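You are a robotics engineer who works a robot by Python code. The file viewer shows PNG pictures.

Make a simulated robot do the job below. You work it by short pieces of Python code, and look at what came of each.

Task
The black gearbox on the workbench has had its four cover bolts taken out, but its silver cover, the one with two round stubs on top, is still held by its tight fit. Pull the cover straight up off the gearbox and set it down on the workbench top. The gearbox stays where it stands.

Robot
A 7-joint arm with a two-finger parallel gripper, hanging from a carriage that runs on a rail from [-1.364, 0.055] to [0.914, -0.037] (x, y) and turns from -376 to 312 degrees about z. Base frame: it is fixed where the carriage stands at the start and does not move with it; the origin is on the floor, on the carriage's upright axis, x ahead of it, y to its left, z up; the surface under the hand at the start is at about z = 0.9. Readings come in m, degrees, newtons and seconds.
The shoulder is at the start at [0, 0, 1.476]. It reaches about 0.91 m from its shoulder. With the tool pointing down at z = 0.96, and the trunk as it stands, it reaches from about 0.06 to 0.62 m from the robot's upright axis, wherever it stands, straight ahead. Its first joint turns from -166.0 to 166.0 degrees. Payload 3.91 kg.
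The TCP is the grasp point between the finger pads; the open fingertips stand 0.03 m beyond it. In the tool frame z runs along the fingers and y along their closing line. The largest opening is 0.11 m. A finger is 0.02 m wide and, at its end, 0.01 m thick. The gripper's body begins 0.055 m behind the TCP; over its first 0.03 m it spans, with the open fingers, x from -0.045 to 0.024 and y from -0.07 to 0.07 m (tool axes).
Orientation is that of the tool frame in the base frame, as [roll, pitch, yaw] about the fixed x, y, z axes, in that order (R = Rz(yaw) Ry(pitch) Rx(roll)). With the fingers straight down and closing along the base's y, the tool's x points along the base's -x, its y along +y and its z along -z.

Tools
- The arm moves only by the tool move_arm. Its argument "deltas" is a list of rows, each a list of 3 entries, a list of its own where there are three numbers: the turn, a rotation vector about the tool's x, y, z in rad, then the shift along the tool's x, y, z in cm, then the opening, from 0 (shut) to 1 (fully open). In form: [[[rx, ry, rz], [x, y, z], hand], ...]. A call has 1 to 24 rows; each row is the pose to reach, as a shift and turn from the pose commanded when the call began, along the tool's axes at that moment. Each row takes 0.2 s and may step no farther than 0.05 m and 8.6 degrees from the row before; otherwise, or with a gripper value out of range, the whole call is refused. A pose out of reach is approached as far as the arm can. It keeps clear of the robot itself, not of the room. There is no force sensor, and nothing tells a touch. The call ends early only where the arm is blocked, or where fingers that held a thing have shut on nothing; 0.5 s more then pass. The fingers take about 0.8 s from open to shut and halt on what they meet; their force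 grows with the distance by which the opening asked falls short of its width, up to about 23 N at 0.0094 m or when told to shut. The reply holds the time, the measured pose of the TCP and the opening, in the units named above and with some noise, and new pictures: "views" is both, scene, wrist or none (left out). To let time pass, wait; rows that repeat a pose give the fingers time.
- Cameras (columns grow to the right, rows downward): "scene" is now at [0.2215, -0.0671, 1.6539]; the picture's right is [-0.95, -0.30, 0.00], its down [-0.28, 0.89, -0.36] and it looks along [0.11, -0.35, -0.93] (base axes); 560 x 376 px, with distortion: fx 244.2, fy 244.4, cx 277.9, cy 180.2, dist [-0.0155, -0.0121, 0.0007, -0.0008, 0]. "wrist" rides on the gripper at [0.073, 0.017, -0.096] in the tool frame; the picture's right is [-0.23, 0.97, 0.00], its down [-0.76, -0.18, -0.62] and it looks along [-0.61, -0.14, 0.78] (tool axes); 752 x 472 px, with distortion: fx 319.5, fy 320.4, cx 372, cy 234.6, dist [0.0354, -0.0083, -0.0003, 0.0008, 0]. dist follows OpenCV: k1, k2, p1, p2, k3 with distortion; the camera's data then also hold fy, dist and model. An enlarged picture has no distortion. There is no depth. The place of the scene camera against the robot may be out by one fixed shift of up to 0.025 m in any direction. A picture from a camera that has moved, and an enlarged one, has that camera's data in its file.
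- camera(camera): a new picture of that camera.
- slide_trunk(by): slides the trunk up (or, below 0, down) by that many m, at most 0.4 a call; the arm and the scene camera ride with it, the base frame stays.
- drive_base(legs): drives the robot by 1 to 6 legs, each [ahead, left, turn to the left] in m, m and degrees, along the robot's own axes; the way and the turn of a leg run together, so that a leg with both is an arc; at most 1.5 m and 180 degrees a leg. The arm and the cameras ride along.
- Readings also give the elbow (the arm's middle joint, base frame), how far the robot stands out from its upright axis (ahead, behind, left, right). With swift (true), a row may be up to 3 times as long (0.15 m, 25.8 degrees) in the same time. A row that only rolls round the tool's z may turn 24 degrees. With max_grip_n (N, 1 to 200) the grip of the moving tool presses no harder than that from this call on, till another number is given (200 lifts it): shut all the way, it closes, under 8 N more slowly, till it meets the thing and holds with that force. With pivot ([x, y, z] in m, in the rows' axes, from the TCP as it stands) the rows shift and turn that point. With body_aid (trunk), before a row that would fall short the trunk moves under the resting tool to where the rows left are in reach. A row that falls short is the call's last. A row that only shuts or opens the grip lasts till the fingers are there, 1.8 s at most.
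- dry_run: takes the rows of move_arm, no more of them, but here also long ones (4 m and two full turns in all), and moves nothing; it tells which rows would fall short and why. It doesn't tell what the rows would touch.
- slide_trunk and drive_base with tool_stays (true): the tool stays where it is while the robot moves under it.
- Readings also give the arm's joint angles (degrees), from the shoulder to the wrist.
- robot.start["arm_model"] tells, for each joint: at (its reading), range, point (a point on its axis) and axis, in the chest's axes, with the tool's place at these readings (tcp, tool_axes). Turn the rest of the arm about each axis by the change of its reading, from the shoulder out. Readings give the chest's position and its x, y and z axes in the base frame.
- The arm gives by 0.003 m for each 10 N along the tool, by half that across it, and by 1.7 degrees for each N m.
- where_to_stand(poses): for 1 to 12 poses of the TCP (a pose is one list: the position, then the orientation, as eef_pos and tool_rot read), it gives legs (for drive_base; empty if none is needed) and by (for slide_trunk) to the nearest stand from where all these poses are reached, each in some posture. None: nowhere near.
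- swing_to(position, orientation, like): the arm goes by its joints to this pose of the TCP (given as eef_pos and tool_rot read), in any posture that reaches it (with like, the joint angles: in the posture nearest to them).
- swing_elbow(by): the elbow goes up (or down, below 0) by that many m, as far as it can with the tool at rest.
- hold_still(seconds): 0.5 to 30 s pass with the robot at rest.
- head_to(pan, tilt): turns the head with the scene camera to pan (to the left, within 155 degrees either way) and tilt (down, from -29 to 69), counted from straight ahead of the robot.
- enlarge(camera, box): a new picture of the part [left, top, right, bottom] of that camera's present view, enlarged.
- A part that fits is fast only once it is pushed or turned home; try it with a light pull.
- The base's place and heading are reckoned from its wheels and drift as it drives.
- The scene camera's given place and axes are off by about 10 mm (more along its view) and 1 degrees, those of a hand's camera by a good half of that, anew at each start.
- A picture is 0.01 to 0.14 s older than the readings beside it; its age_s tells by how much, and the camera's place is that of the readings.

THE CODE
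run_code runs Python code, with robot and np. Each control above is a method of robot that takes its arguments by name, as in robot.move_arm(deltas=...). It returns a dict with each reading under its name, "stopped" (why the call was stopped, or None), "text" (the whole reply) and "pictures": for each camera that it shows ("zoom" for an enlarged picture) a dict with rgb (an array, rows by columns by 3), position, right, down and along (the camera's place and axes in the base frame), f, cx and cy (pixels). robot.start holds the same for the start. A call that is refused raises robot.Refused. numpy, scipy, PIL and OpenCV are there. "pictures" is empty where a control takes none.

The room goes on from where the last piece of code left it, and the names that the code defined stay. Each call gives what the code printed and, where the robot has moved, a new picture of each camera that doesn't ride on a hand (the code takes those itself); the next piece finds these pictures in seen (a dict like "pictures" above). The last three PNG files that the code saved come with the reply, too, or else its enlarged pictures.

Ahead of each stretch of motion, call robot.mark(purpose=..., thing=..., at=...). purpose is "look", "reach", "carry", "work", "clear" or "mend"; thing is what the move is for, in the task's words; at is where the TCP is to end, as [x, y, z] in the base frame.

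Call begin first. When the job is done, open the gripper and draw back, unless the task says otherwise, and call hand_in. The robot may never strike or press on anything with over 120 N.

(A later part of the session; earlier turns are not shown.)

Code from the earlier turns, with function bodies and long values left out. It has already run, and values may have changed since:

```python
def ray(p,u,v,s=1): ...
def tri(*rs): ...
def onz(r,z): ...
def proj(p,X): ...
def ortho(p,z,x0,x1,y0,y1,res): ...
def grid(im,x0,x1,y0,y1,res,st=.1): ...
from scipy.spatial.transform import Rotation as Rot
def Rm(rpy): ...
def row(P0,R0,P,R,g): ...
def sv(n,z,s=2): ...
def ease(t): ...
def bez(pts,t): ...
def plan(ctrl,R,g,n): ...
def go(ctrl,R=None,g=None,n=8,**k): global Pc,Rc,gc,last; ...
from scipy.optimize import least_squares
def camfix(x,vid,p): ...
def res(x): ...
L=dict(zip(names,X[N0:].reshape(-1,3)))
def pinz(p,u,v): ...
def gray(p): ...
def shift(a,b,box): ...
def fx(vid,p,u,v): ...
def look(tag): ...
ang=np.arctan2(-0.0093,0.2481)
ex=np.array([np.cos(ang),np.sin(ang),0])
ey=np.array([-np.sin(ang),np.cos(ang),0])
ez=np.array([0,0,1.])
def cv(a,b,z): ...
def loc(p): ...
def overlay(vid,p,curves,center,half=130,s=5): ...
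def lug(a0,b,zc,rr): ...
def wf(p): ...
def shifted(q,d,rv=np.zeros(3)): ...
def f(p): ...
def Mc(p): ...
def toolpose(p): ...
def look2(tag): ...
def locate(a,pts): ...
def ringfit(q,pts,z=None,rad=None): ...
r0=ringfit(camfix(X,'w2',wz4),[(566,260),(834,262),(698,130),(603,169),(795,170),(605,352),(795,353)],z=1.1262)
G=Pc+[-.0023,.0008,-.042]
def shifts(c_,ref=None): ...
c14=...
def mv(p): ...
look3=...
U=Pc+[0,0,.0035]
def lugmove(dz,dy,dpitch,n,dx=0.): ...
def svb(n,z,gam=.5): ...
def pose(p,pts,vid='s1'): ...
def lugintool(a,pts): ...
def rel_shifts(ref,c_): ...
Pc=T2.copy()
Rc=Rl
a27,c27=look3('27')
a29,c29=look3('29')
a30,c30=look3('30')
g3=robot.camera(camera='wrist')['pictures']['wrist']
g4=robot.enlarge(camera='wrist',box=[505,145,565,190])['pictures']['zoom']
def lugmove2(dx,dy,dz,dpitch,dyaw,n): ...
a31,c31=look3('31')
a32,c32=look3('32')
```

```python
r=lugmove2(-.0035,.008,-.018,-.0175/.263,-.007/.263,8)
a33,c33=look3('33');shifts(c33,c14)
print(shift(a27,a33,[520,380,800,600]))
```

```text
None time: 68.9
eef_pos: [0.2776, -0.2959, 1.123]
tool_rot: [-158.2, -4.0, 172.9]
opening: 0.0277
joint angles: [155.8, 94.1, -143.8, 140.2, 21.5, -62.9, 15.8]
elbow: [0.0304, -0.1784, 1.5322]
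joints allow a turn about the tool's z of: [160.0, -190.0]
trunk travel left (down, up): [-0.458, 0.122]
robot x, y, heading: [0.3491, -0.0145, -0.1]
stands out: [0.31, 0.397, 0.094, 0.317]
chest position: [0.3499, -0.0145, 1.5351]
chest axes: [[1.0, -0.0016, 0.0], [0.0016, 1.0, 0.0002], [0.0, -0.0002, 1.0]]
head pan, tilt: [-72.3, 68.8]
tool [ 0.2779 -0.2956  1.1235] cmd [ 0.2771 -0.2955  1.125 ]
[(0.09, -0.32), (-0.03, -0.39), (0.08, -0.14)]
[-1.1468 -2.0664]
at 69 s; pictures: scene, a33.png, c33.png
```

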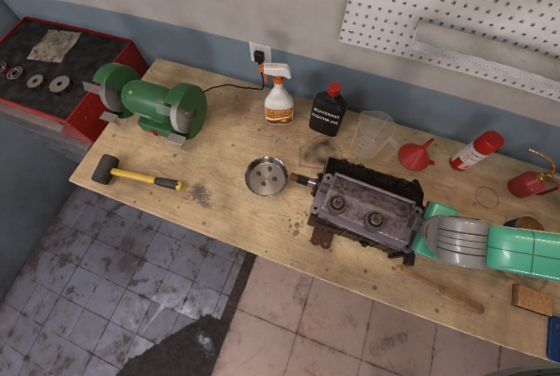

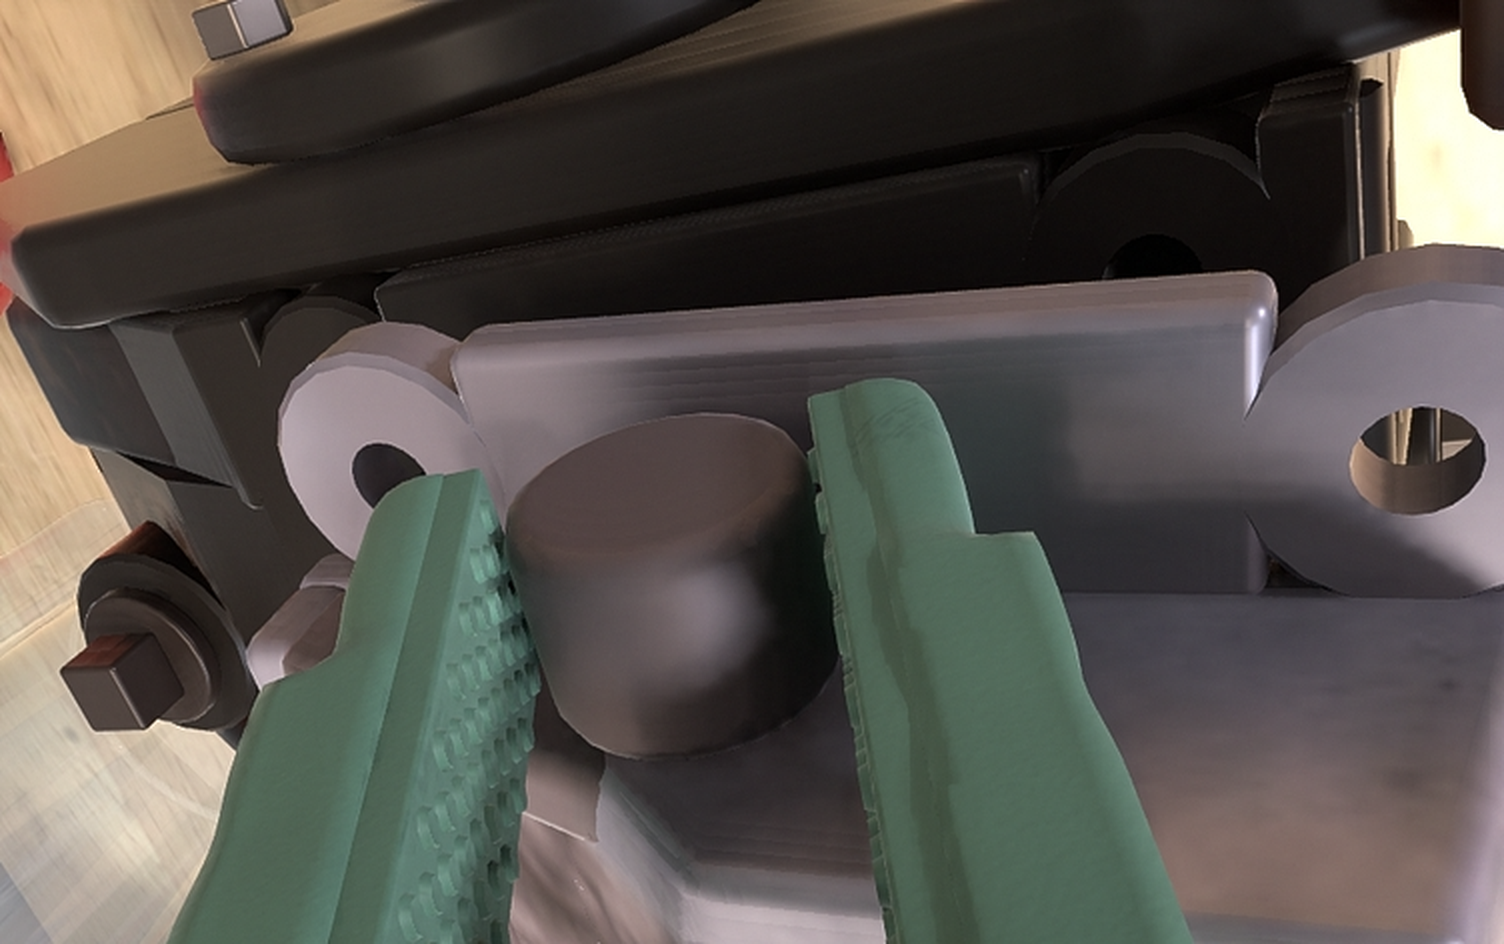

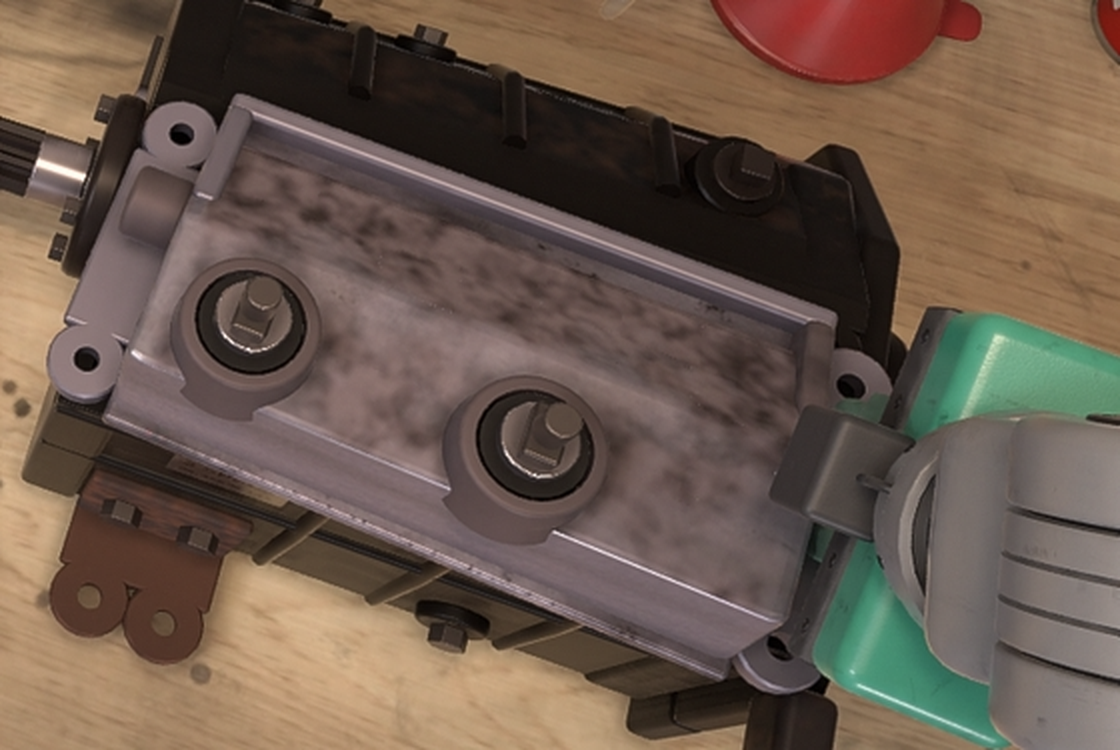

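```python
r=lugmove2(-.002,0,-.0188,-.0178/.263,0,8)
a34,c34=look3('34');shifts(c34,c14)
r=lugmove2(0.0003,0,.0045,0,0,3)
a35,c35=look3('35');shifts(c35,c14);sv('a34',a34)
print(shift(a34,a35,[520,380,800,600]),shift(a34,a35,[170,40,700,260]))
```

```text
None time: 70.8
eef_pos: [0.2731, -0.2953, 1.1048]
tool_rot: [-158.3, -0.3, 172.6]
opening: 0.0279
joint angles: [158.5, 92.5, -145.6, 137.7, 18.2, -57.5, 15.6]
elbow: [0.0253, -0.1665, 1.5206]
joints allow a turn about the tool's z of: [160.0, -190.0]
trunk travel left (down, up): [-0.458, 0.122]
robot x, y, heading: [0.3491, -0.0146, -0.1]
stands out: [0.31, 0.404, 0.094, 0.316]
chest position: [0.3499, -0.0145, 1.5351]
chest axes: [[1.0, -0.0016, 0.0], [0.0016, 1.0, 0.0002], [0.0, -0.0002, 1.0]]
head pan, tilt: [-72.3, 68.8]
tool [ 0.2738 -0.2945  1.1065] cmd [ 0.2734 -0.2952  1.1062]
[(0.08, -0.33), (0.06, -0.39), (0.12, -0.15)]
None time: 71.7
eef_pos: [0.2737, -0.2956, 1.1113]
tool_rot: [-158.1, -0.5, 172.7]
opening: 0.0279
joint angles: [158.4, 92.9, -145.3, 138.3, 18.3, -58.0, 15.7]
elbow: [0.0233, -0.1639, 1.5258]
joints allow a turn about the tool's z of: [160.0, -190.0]
trunk travel left (down, up): [-0.458, 0.122]
robot x, y, heading: [0.3491, -0.0146, -0.1]
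stands out: [0.31, 0.404, 0.094, 0.316]
chest position: [0.3498, -0.0145, 1.535]
chest axes: [[1.0, -0.0016, -0.0002], [0.0016, 1.0, 0.0002], [0.0002, -0.0002, 1.0]]
head pan, tilt: [-72.3, 68.8]
tool [ 0.273  -0.2937  1.1098] cmd [ 0.2737 -0.2952  1.1107]
[(-0.2, -0.48), (-0.24, -0.55), (-0.17, -0.24)]
[ 0.5038 -0.4378] [10.1316 -8.1074]
at 72 s; pictures: scene, a35.png, c35.png, a34.png
```

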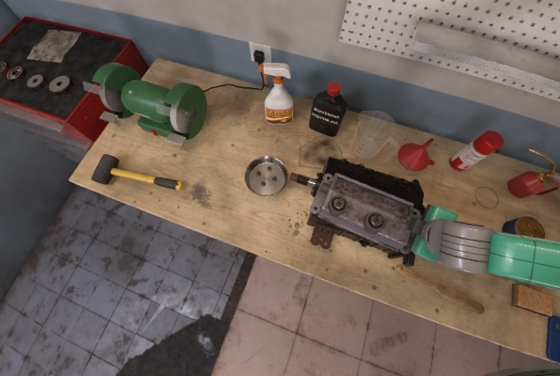

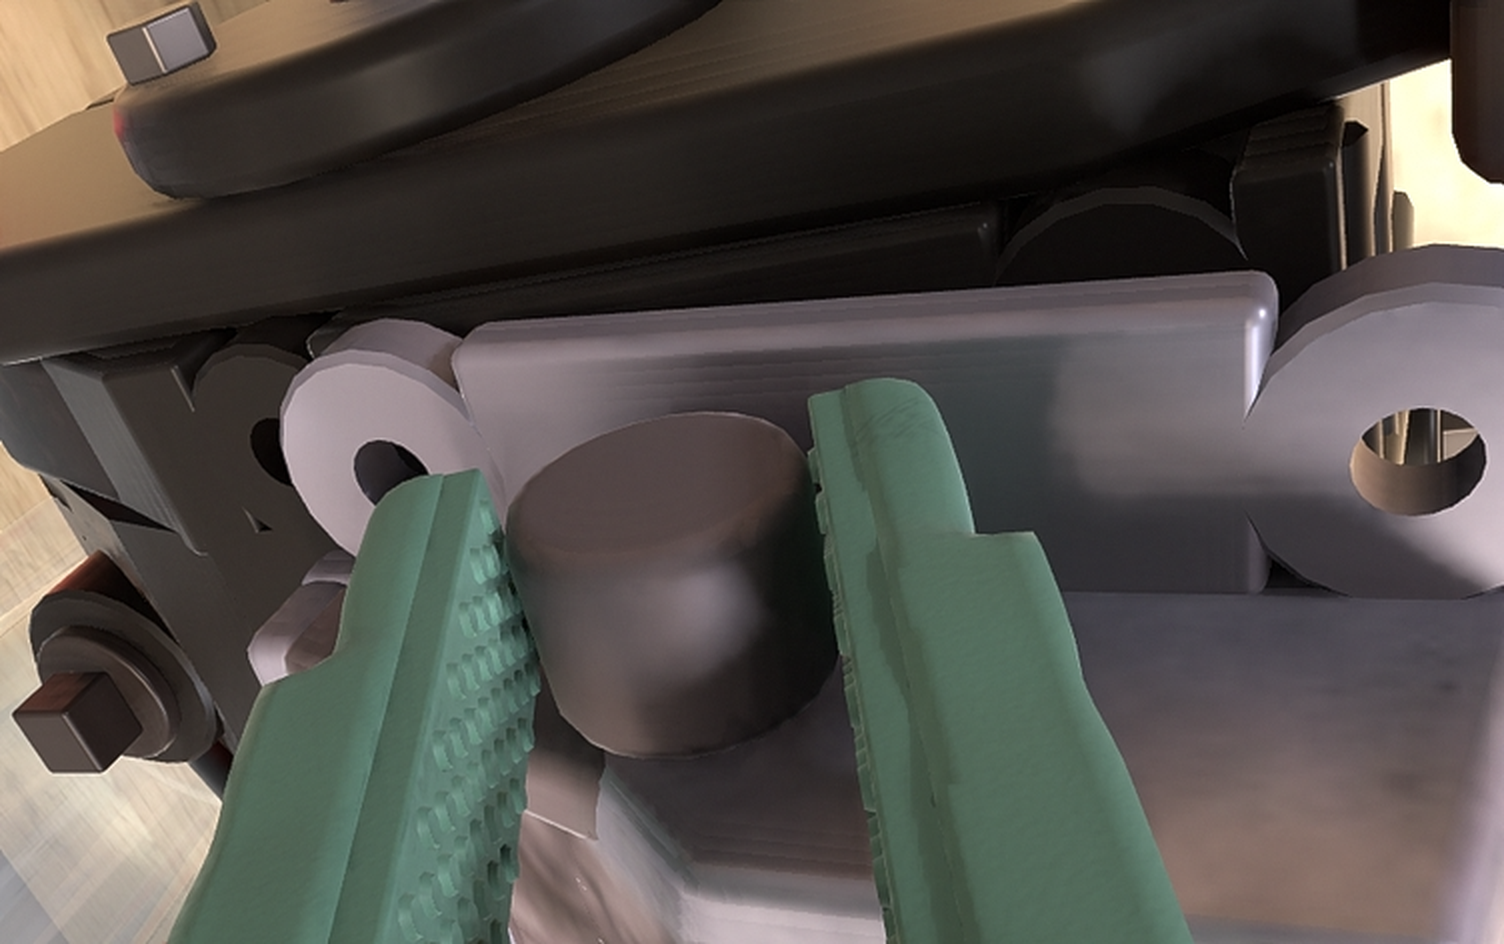

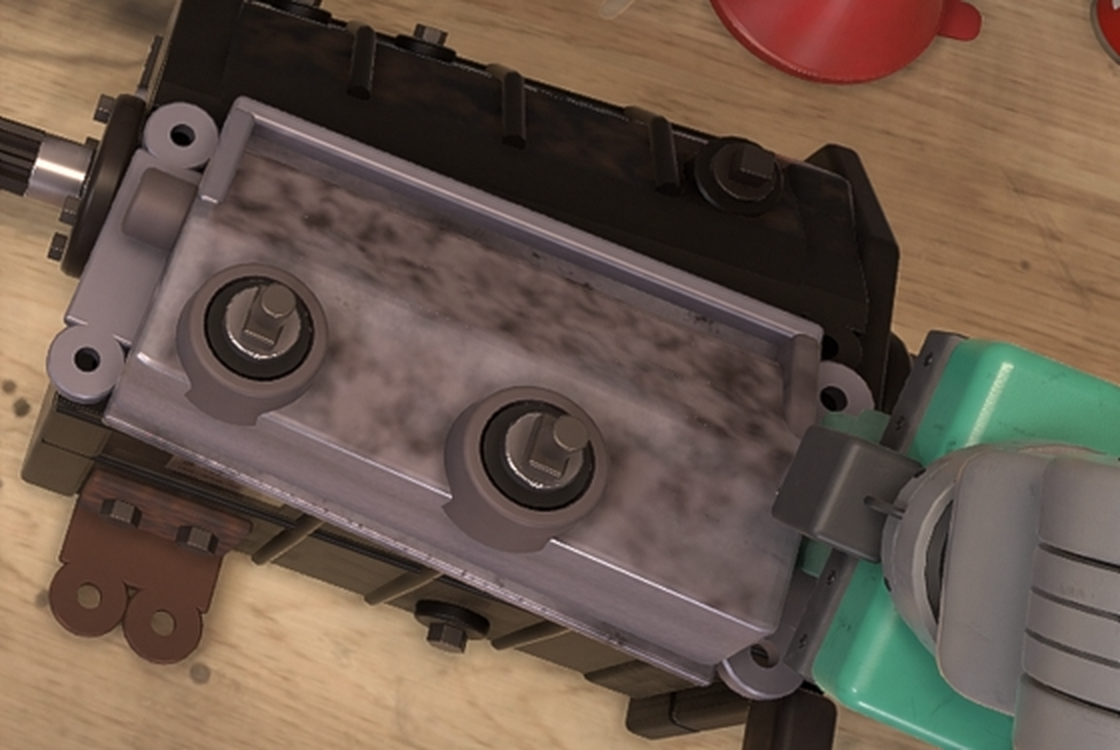

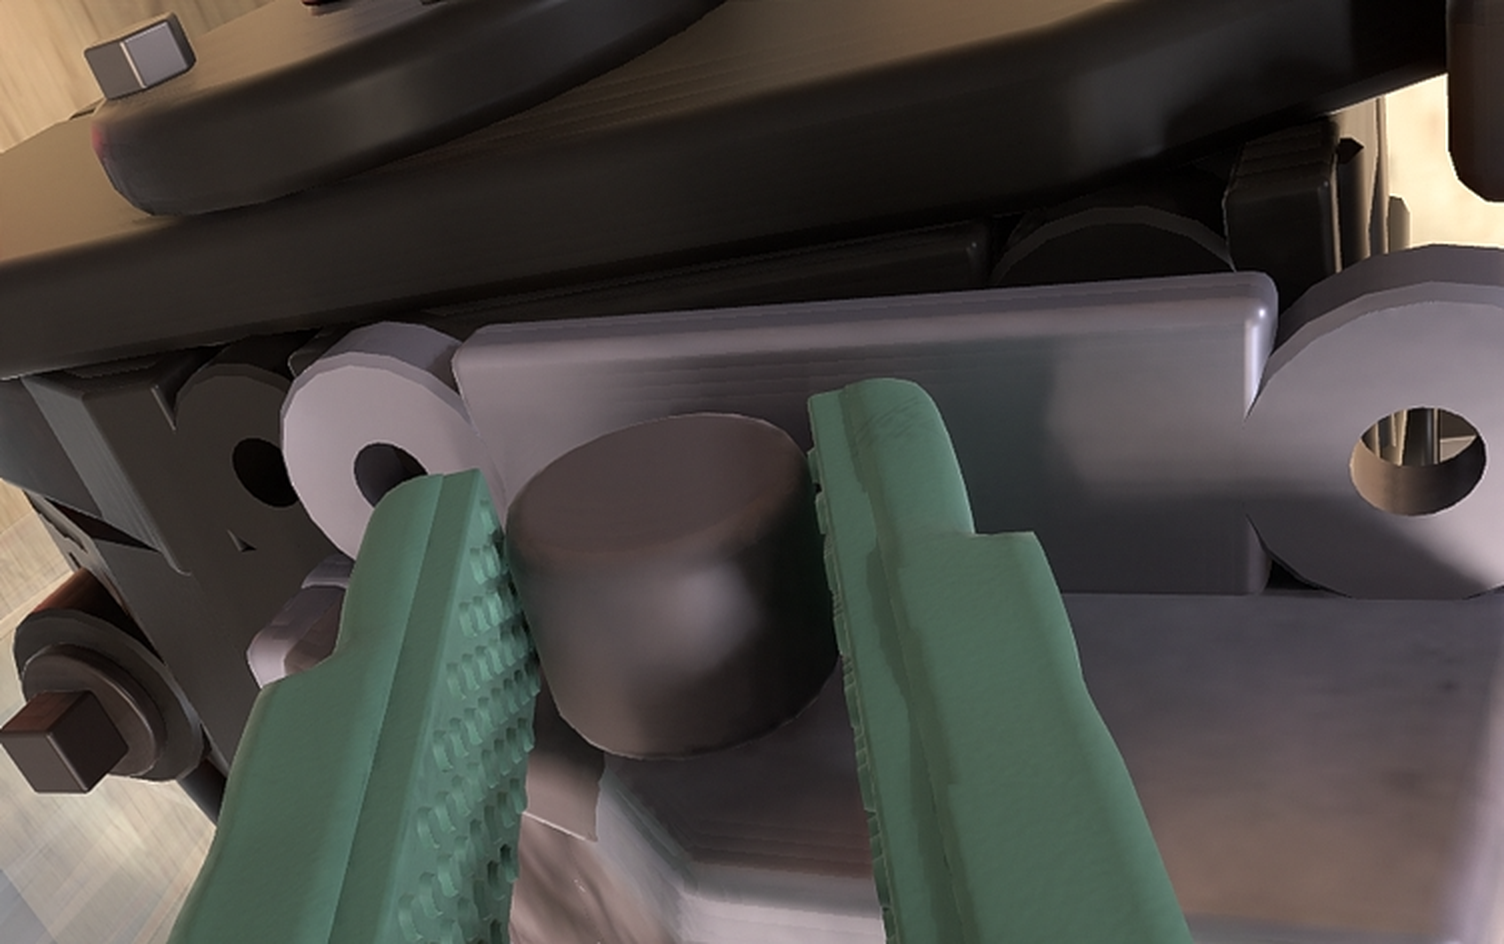

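```python
p35=pose(c35,[('ear_far_L',183,135),('ear_near_L',87,359),('ear_far_R',833,399),('ear_near_R',764,655),('pin_M',571,432),('pin_L',279,301)])
c0=cv(0,0,1.06);dyaw=p35[5]+np.radians(.126)
bM=c0+np.r_[p35[:2]+[.0006,.001],0]+Rot.from_rotvec([0,0,dyaw]).apply(L['boss_M']-c0);print(bM,np.degrees(dyaw))
Rg=Rm([180,0,-180+34+np.degrees(ang+dyaw)]);H=np.array([bM[0],bM[1],1.183])
A=Pc-ez*.0047
ctrl=[A,A+[-.003,.014,.036],[0.25,-0.295,1.205],[0.36,-0.283,1.20],H]
rv=(Rc.inv()*Rg).as_rotvec();n=11
poses=[(Pc-ez*.003,Rc,0.),(A,Rc,0.),(A,Rc,.31)]
for i in range(1,n+1):
    e=ease(i/n);poses.append((bez(ctrl,e),Rc*Rot.from_rotvec(rv*e),.31+.33*ease(min(1,i/8))))
for P_,R_,g_ in poses: print(loc(P_+R_.apply([-.01,g_*.055+.01,.03])),loc(P_+R_.apply([-.01,-g_*.055,.03])))
rows=[row(Pc,Rc,*p) for p in poses]
d=robot.dry_run(deltas=rows)['text'];print(d)
```

```text
move [0.0031 0.0119 0.0004] rot deg [ 0.0066  0.7682 -5.1325] 0.6459942341703027
[ 0.3815 -0.272   1.1262] -5.006512622656552
[-0.1112  0.0203  1.0762] [-0.112   0.011   1.0799]
[-0.1112  0.0203  1.0745] [-0.112   0.011   1.0782]
[-0.1098  0.036   1.0681] [-0.1134 -0.0047  1.0846]
[-0.1104  0.0384  1.0713] [-0.1135 -0.0039  1.0881]
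[-0.1123  0.0442  1.081 ] [-0.1139 -0.0025  1.0982]
[-0.1148  0.051   1.0967] [-0.1135 -0.0019  1.114 ]
[-0.1147  0.0576  1.1161] [-0.1089 -0.0021  1.1327]
[-0.1078  0.0641  1.135 ] [-0.0961 -0.0021  1.1499]
[-0.0923  0.0711  1.1493] [-0.0738 -0.0003  1.1616]
[-0.0711  0.0784  1.157 ] [-0.0457  0.0043  1.166 ]
[-0.0503  0.0849  1.1586] [-0.0191  0.0111  1.1642]
[-0.0356  0.0901  1.1567] [-0.0003  0.0179  1.1593]
[-0.0289  0.0935  1.1541] [0.0091 0.0227 1.1548]
[-0.0273  0.0947  1.153 ] [0.0117 0.0244 1.153 ]
every row is in reach
at 72 s; pictures: scene
```

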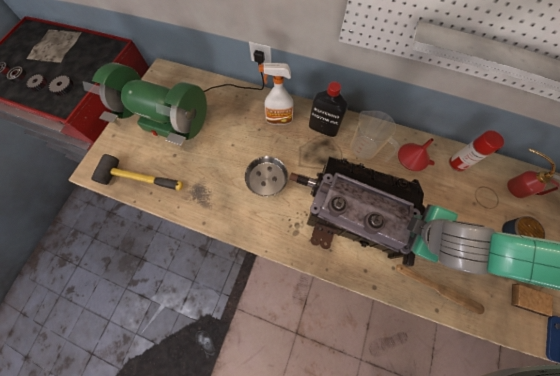

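```python
robot.mark(purpose='reach',thing='silver cover',at=list(map(float,H)))
last=robot.move_arm(deltas=rows);Pc=H.copy();Rc=Rg;gc=.64;print(last['stopped'],last['text'])
a36=robot.enlarge(camera='wrist',box=[240,70,520,300])['pictures']['zoom'];sv('a36',a36)
c36=robot.enlarge(camera='scene',box=[308,160,448,260])['pictures']['zoom'];sv('c36',c36)
```

```text
None time: 75.0
eef_pos: [0.3802, -0.2721, 1.1837]
tool_rot: [179.7, -0.2, -153.2]
opening: 0.0692
joint angles: [135.0, 107.4, -132.5, 142.0, 65.6, -51.0, -18.0]
elbow: [0.1217, -0.282, 1.6184]
joints allow a turn about the tool's z of: [210.0, -60.0]
trunk travel left (down, up): [-0.458, 0.122]
robot x, y, heading: [0.3491, -0.0146, -0.1]
stands out: [0.31, 0.307, 0.1, 0.347]
chest position: [0.3499, -0.0147, 1.5351]
chest axes: [[1.0, -0.0016, 0.0], [0.0016, 1.0, 0.0], [0.0, 0.0, 1.0]]
head pan, tilt: [-72.3, 68.8]
at 75 s; pictures: scene, a36.png, c36.png
```

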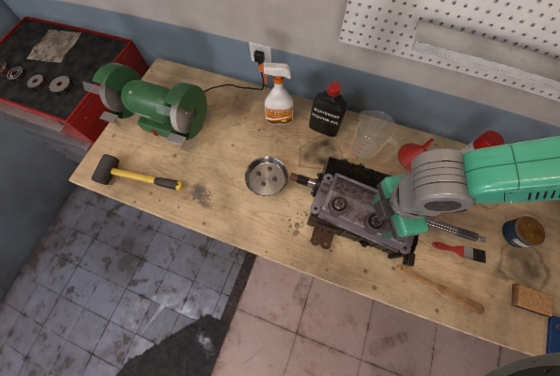

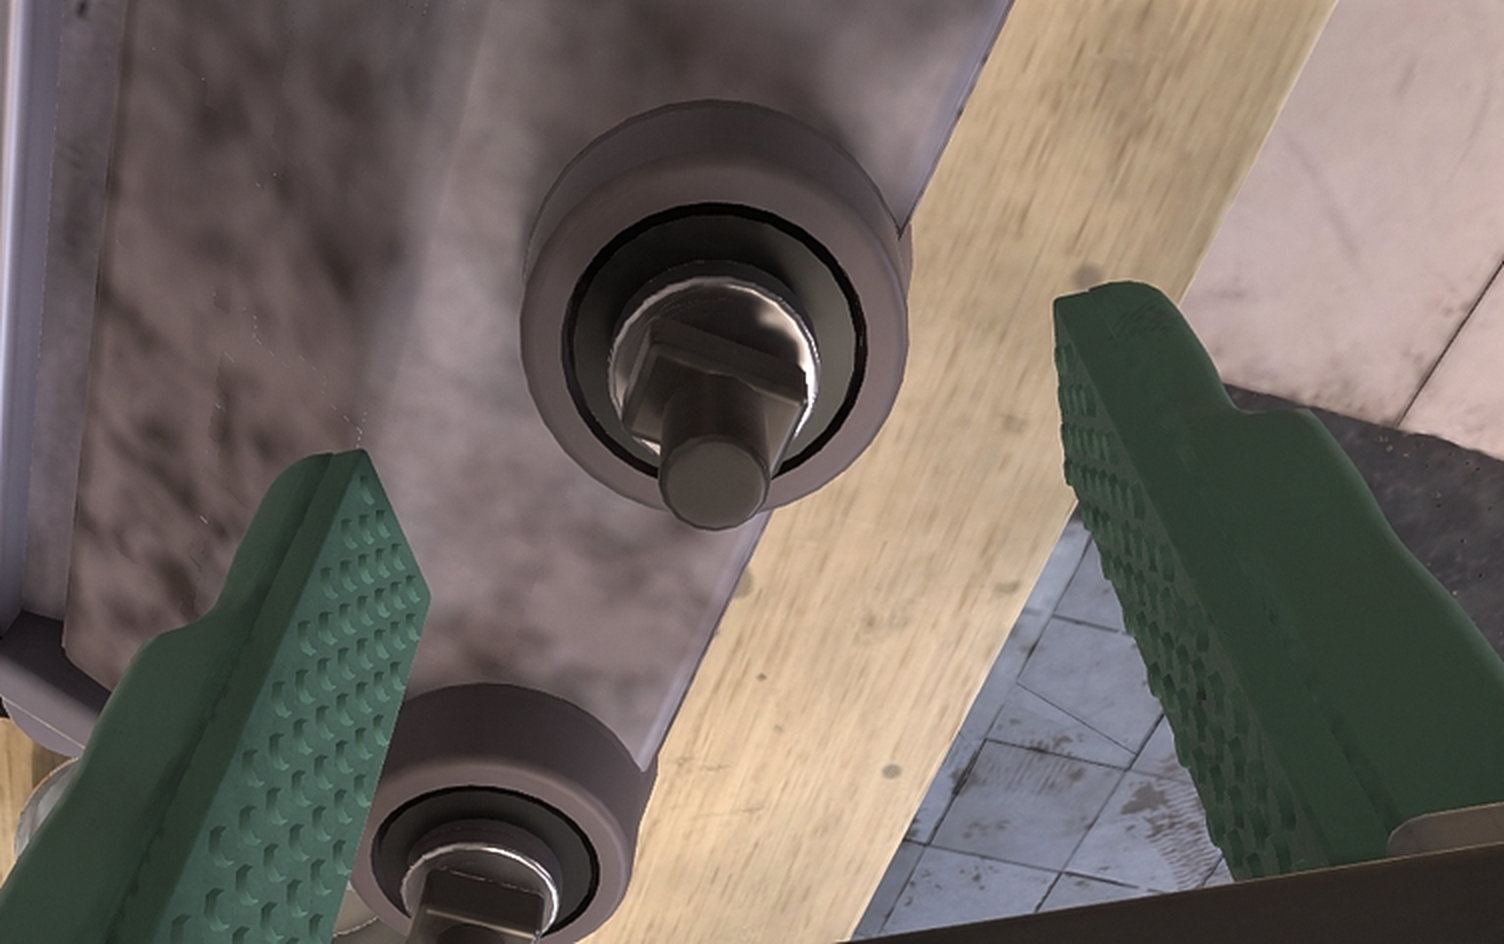

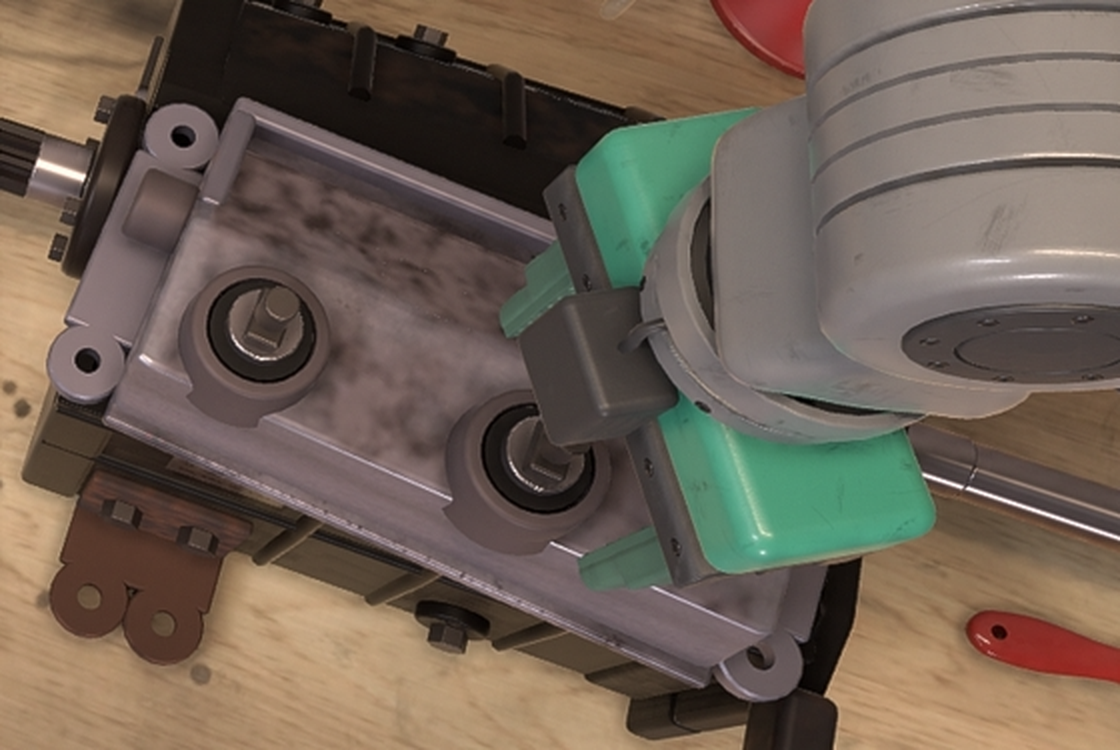

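```python
Pm,Rmm=toolpose(a36)
r1=ringfit(wf(a36),[(562,340),(868,340),(715,202),(606,243),(824,244),(608,447),(826,445)],rad=r0[0][2]);print(r1,Pm)
dG=np.r_[r1[0][:2],r1[0][2]+.0140]-Pm;print(dG)
assert np.linalg.norm(dG[:2])<.005 and abs(dG[2]+.0435)<.003
G=Pc+dG
robot.mark(purpose='reach',thing='silver cover',at=list(map(float,G)))
rows=plan([G],Rg,.56,5)+[row(Pc,Rc,G,Rg,0)]
last=robot.move_arm(deltas=rows);Pc=G.copy();gc=0.0
print(last['stopped'],last['text'],Pc)
b37=robot.camera(camera='wrist')['pictures']['wrist'];sv('b37',b37)
U=G+[0,0,.010]
robot.mark(purpose='work',thing='silver cover',at=list(map(float,U)))
r=go([U],n=6)
b38=robot.camera(camera='wrist')['pictures']['wrist'];sv('b38',b38)
c38=robot.enlarge(camera='scene',box=[308,160,448,260])['pictures']['zoom'];sv('c38',c38)
```

```text
(array([ 0.3106, -0.3045,  1.2749]), np.float64(2.2162934681935198e-11)) [ 0.381  -0.2709  1.1837]
[-0.0704 -0.0337  0.1053]
Traceback (most recent call last):
  File "code65", line 4, in <module>
    assert np.linalg.norm(dG[:2])<.005 and abs(dG[2]+.0435)<.003
           ^^^^^^^^^^^^^^^^^^^^^^^^^^^^^^^^^^^^^^^^^^^^^^^^^^^^^
AssertionError
at 75 s; pictures: none, as the robot has not moved
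```

```python
def ringfit2(q,pts,x0):
    f=lambda p:[np.linalg.norm(onz(ray(q,u,v,2),p[2])[:2]-p[:2])-r0[0][2] for u,v in pts]
    s_=least_squares(f,x0,bounds=(np.array(x0)-.01,np.array(x0)+.01));return s_.x,np.abs(s_.fun).max()
r1=ringfit2(wf(a36),[(562,340),(868,340),(715,202),(606,243),(824,244),(608,447),(826,445)],bM);print(r1,Pm)
dG=np.r_[r1[0][:2],r1[0][2]+.0140]-Pm;print(dG)
assert np.linalg.norm(dG[:2])<.005 and abs(dG[2]+.0435)<.003
G=Pc+dG
robot.mark(purpose='reach',thing='silver cover',at=list(map(float,G)))
rows=plan([G],Rg,.56,5)+[row(Pc,Rc,G,Rg,0)]
last=robot.move_arm(deltas=rows);Pc=G.copy();gc=0.0
print(last['stopped'],last['text'],Pc)
b37=robot.camera(camera='wrist')['pictures']['wrist'];sv('b37',b37)
U=G+[0,0,.010]
robot.mark(purpose='work',thing='silver cover',at=list(map(float,U)))
r=go([U],n=6)
b38=robot.camera(camera='wrist')['pictures']['wrist'];sv('b38',b38)
c38=robot.enlarge(camera='scene',box=[308,160,448,260])['pictures']['zoom'];sv('c38',c38)
```

```text
(array([ 0.3812, -0.2711,  1.1277]), np.float64(8.968685654102068e-05)) [ 0.381  -0.2709  1.1837]
[ 0.0002 -0.0002 -0.042 ]
None time: 77.0
eef_pos: [0.3835, -0.2729, 1.1432]
tool_rot: [-180.0, 0.0, -153.2]
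opening: 0.0496
joint angles: [133.6, 101.0, -137.0, 138.0, 58.8, -51.6, -16.2]
elbow: [0.1233, -0.2886, 1.5746]
joints allow a turn about the tool's z of: [210.0, -160.0]
trunk travel left (down, up): [-0.458, 0.122]
robot x, y, heading: [0.3491, -0.0146, -0.1]
stands out: [0.31, 0.307, 0.1, 0.353]
chest position: [0.3499, -0.0146, 1.5351]
chest axes: [[1.0, -0.0016, 0.0], [0.0016, 1.0, 0.0], [0.0, 0.0, 1.0]]
head pan, tilt: [-72.3, 68.8] [ 0.3817 -0.2722  1.141 ]
None time: 78.7
eef_pos: [0.3814, -0.2715, 1.1505]
tool_rot: [179.7, -0.2, -153.2]
opening: 0.0476
joint angles: [133.7, 102.2, -136.2, 138.7, 60.2, -51.5, -16.5]
elbow: [0.1231, -0.2886, 1.584]
joints allow a turn about the tool's z of: [210.0, -160.0]
trunk travel left (down, up): [-0.458, 0.122]
robot x, y, heading: [0.3491, -0.0146, -0.1]
stands out: [0.31, 0.306, 0.1, 0.352]
chest position: [0.3498, -0.0144, 1.5351]
chest axes: [[1.0, -0.0016, -0.0001], [0.0016, 1.0, 0.0003], [0.0001, -0.0003, 1.0]]
head pan, tilt: [-72.3, 68.8]
at 79 s; pictures: scene, b37.png, b38.png, c38.png
```

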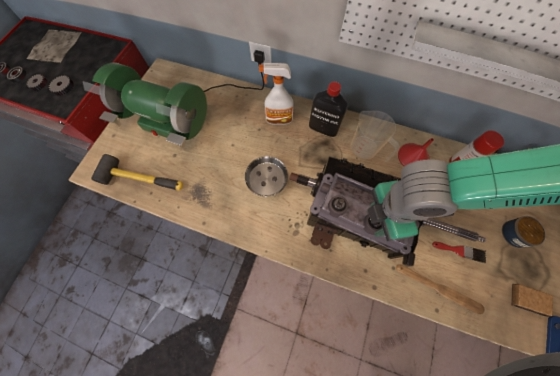

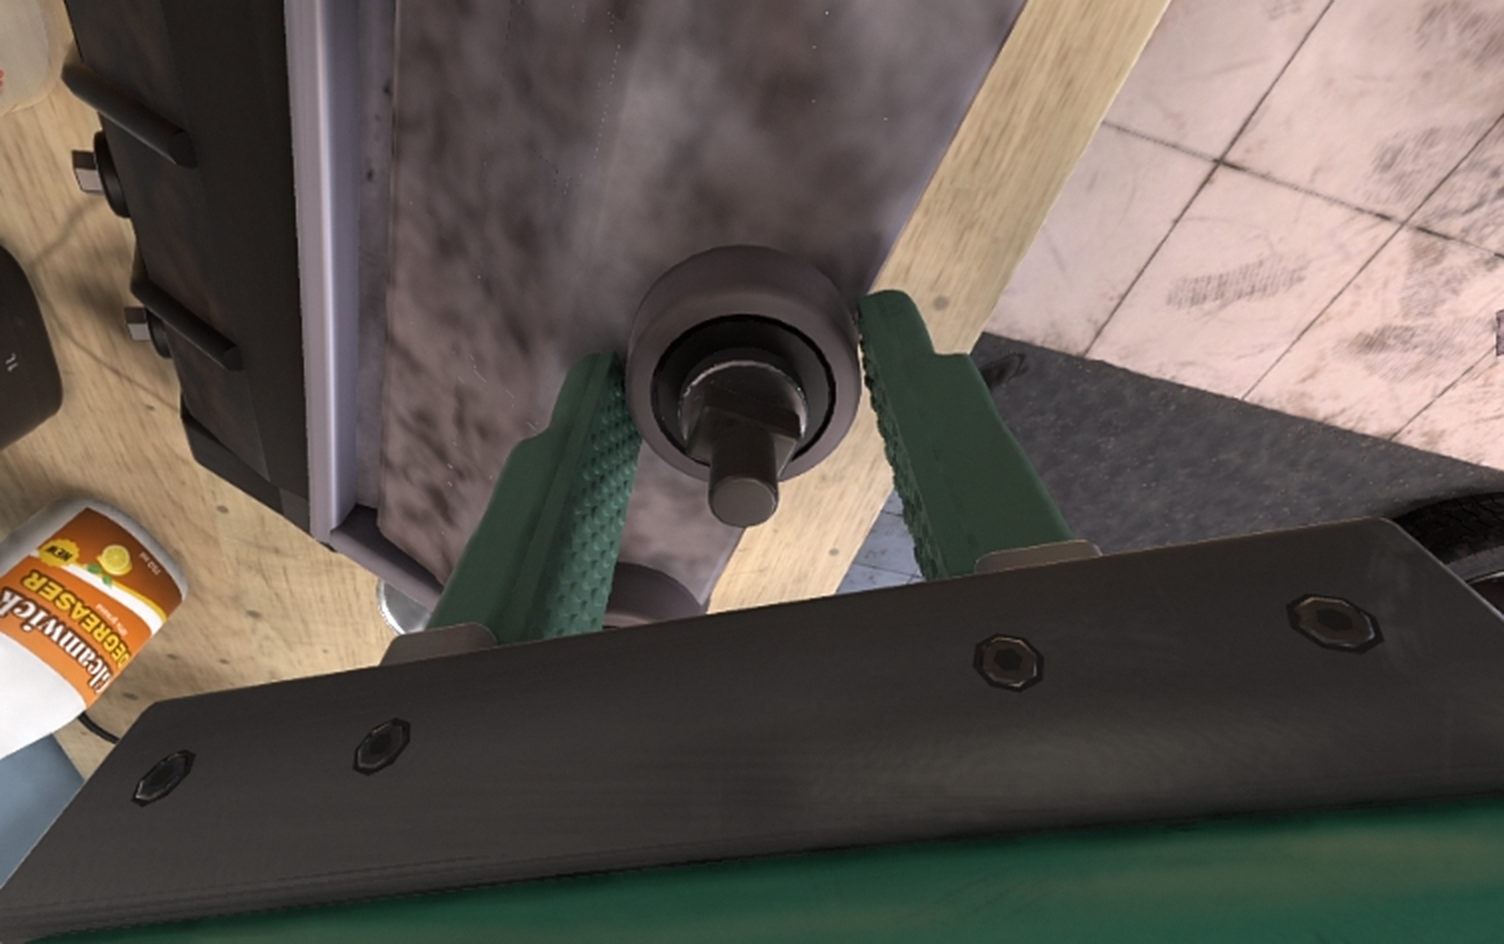

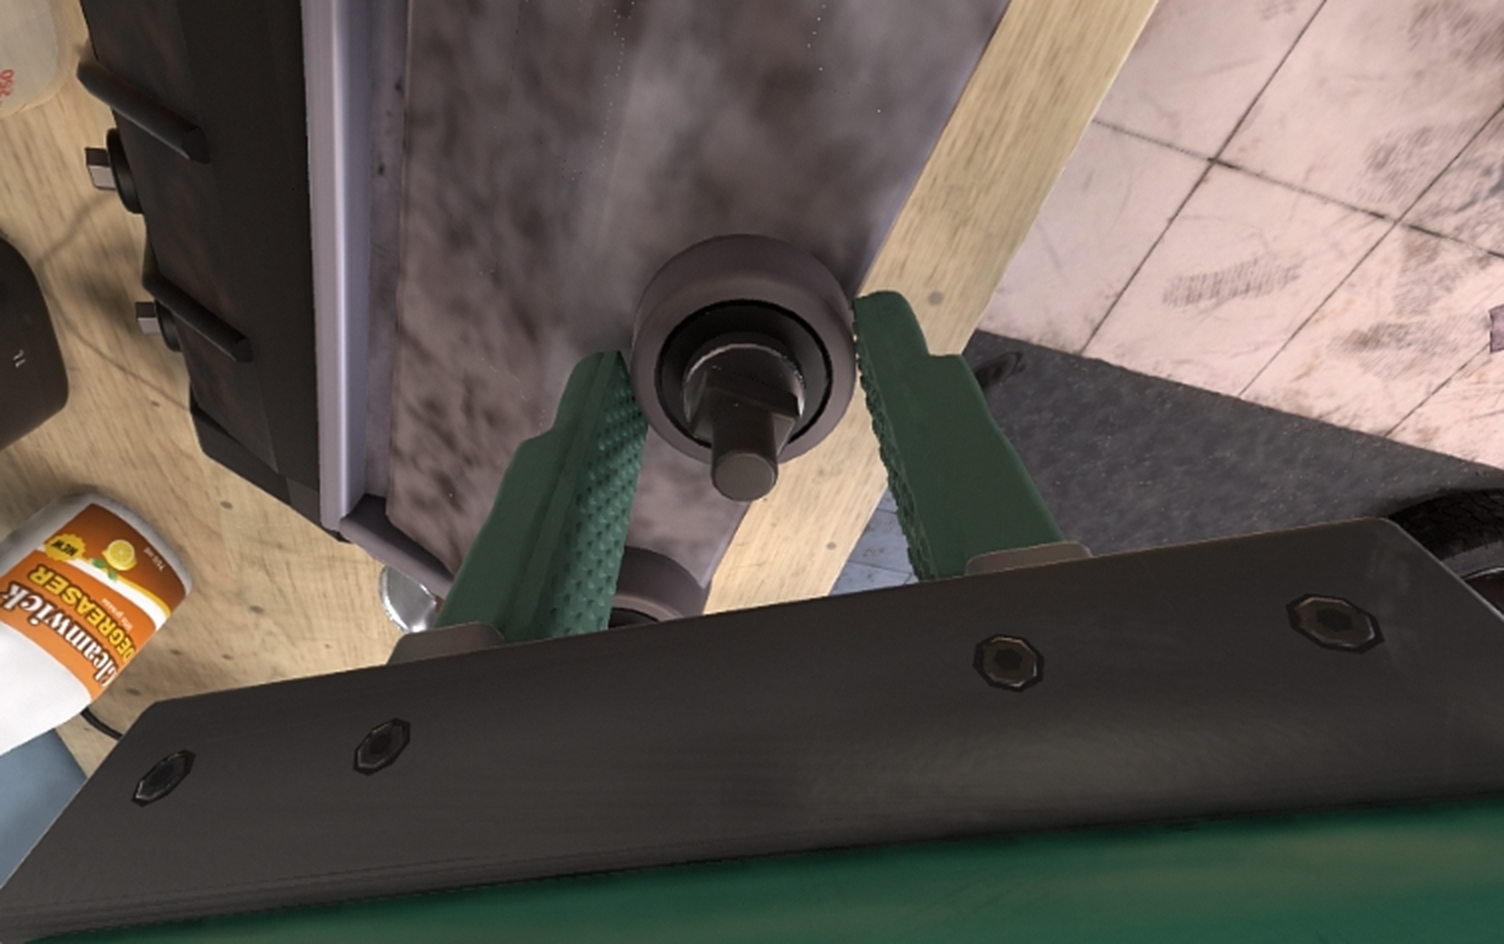

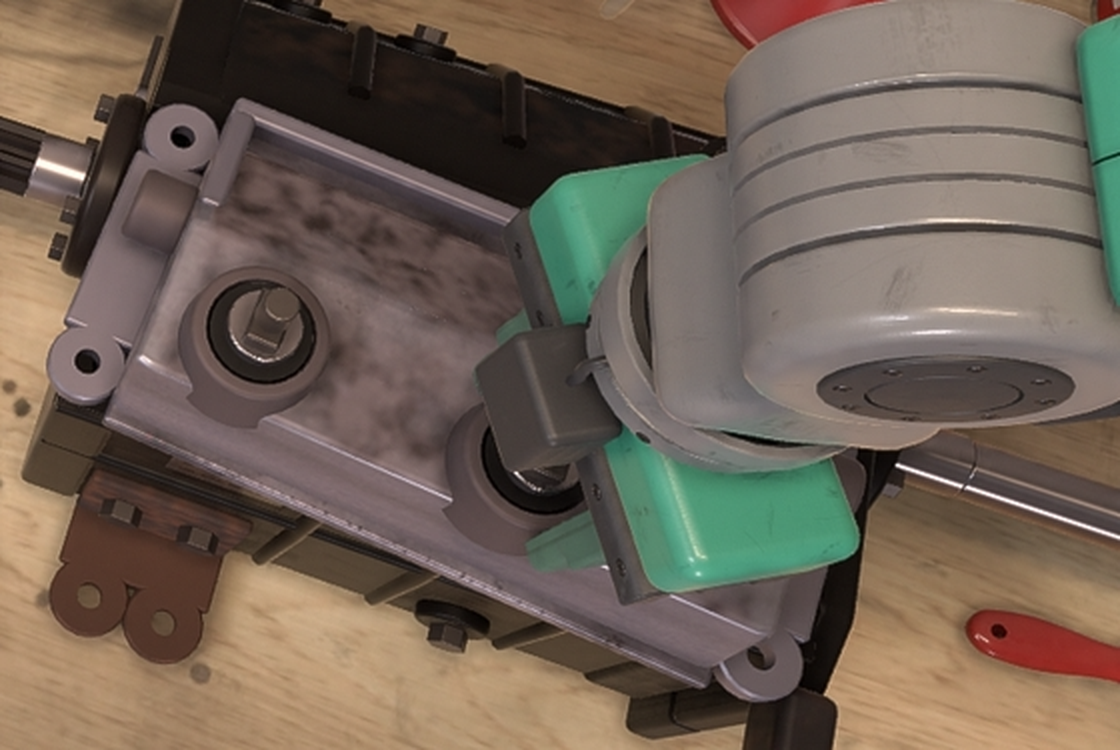

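```python
a4_=ang+dyaw;ex2=np.array([np.cos(a4_),np.sin(a4_),0]);ey2=np.cross(ez,ex2)
Rf=Rm([180,0,-90+np.degrees(a4_)])
F=np.array([G[0],G[1],1.1645])
robot.mark(purpose='mend',thing='silver cover',at=list(map(float,F)))
rv=(Rc.inv()*Rf).as_rotvec()
rows=[row(Pc,Rc,Pc,Rc,.5)]
for e,ez_,g_ in ((.07,.15,.5),(.21,.45,.5),(.36,.75,.5),(.5,.95,.48),(.64,1,.42),(.79,1,.35),(.93,1,.29),(1,1,.24)):
    rows.append(row(Pc,Rc,Pc+(F-Pc)*ez_,Rc*Rot.from_rotvec(rv*e),g_))
rows.append(row(Pc,Rc,F,Rf,0))
print(robot.dry_run(deltas=rows)['text'])
last=robot.move_arm(deltas=rows);Pc=F.copy();Rc=Rf;gc=0.
print(last['stopped'],last['text'],Pc)
def look4(tag):
    a=robot.enlarge(camera='wrist',box=[300,110,450,250])['pictures']['zoom'];sv('a'+tag,a)
    b=robot.camera(camera='wrist')['pictures']['wrist'];sv('b'+tag,b)
    c=robot.enlarge(camera='scene',box=[308,160,448,260])['pictures']['zoom'];sv('c'+tag,c)
    return a,b,c
a39,b39,c39=look4('39')
```

```text
every row is in reach
None time: 81.6
eef_pos: [0.3824, -0.2724, 1.1657]
tool_rot: [179.8, -0.1, -97.1]
opening: 0.0117
joint angles: [133.4, 105.6, -135.2, 140.4, 62.4, -50.2, -72.3]
elbow: [0.128, -0.285, 1.6049]
joints allow a turn about the tool's z of: [270.0, -110.0]
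trunk travel left (down, up): [-0.458, 0.122]
robot x, y, heading: [0.3491, -0.0146, -0.1]
stands out: [0.31, 0.302, 0.1, 0.356]
chest position: [0.3488, -0.0147, 1.5356]
chest axes: [[1.0, -0.0016, 0.0], [0.0016, 1.0, 0.0], [0.0, 0.0, 1.0]]
head pan, tilt: [-72.3, 68.8] [ 0.3817 -0.2722  1.1645]
at 82 s; pictures: scene, a39.png, b39.png, c39.png
```

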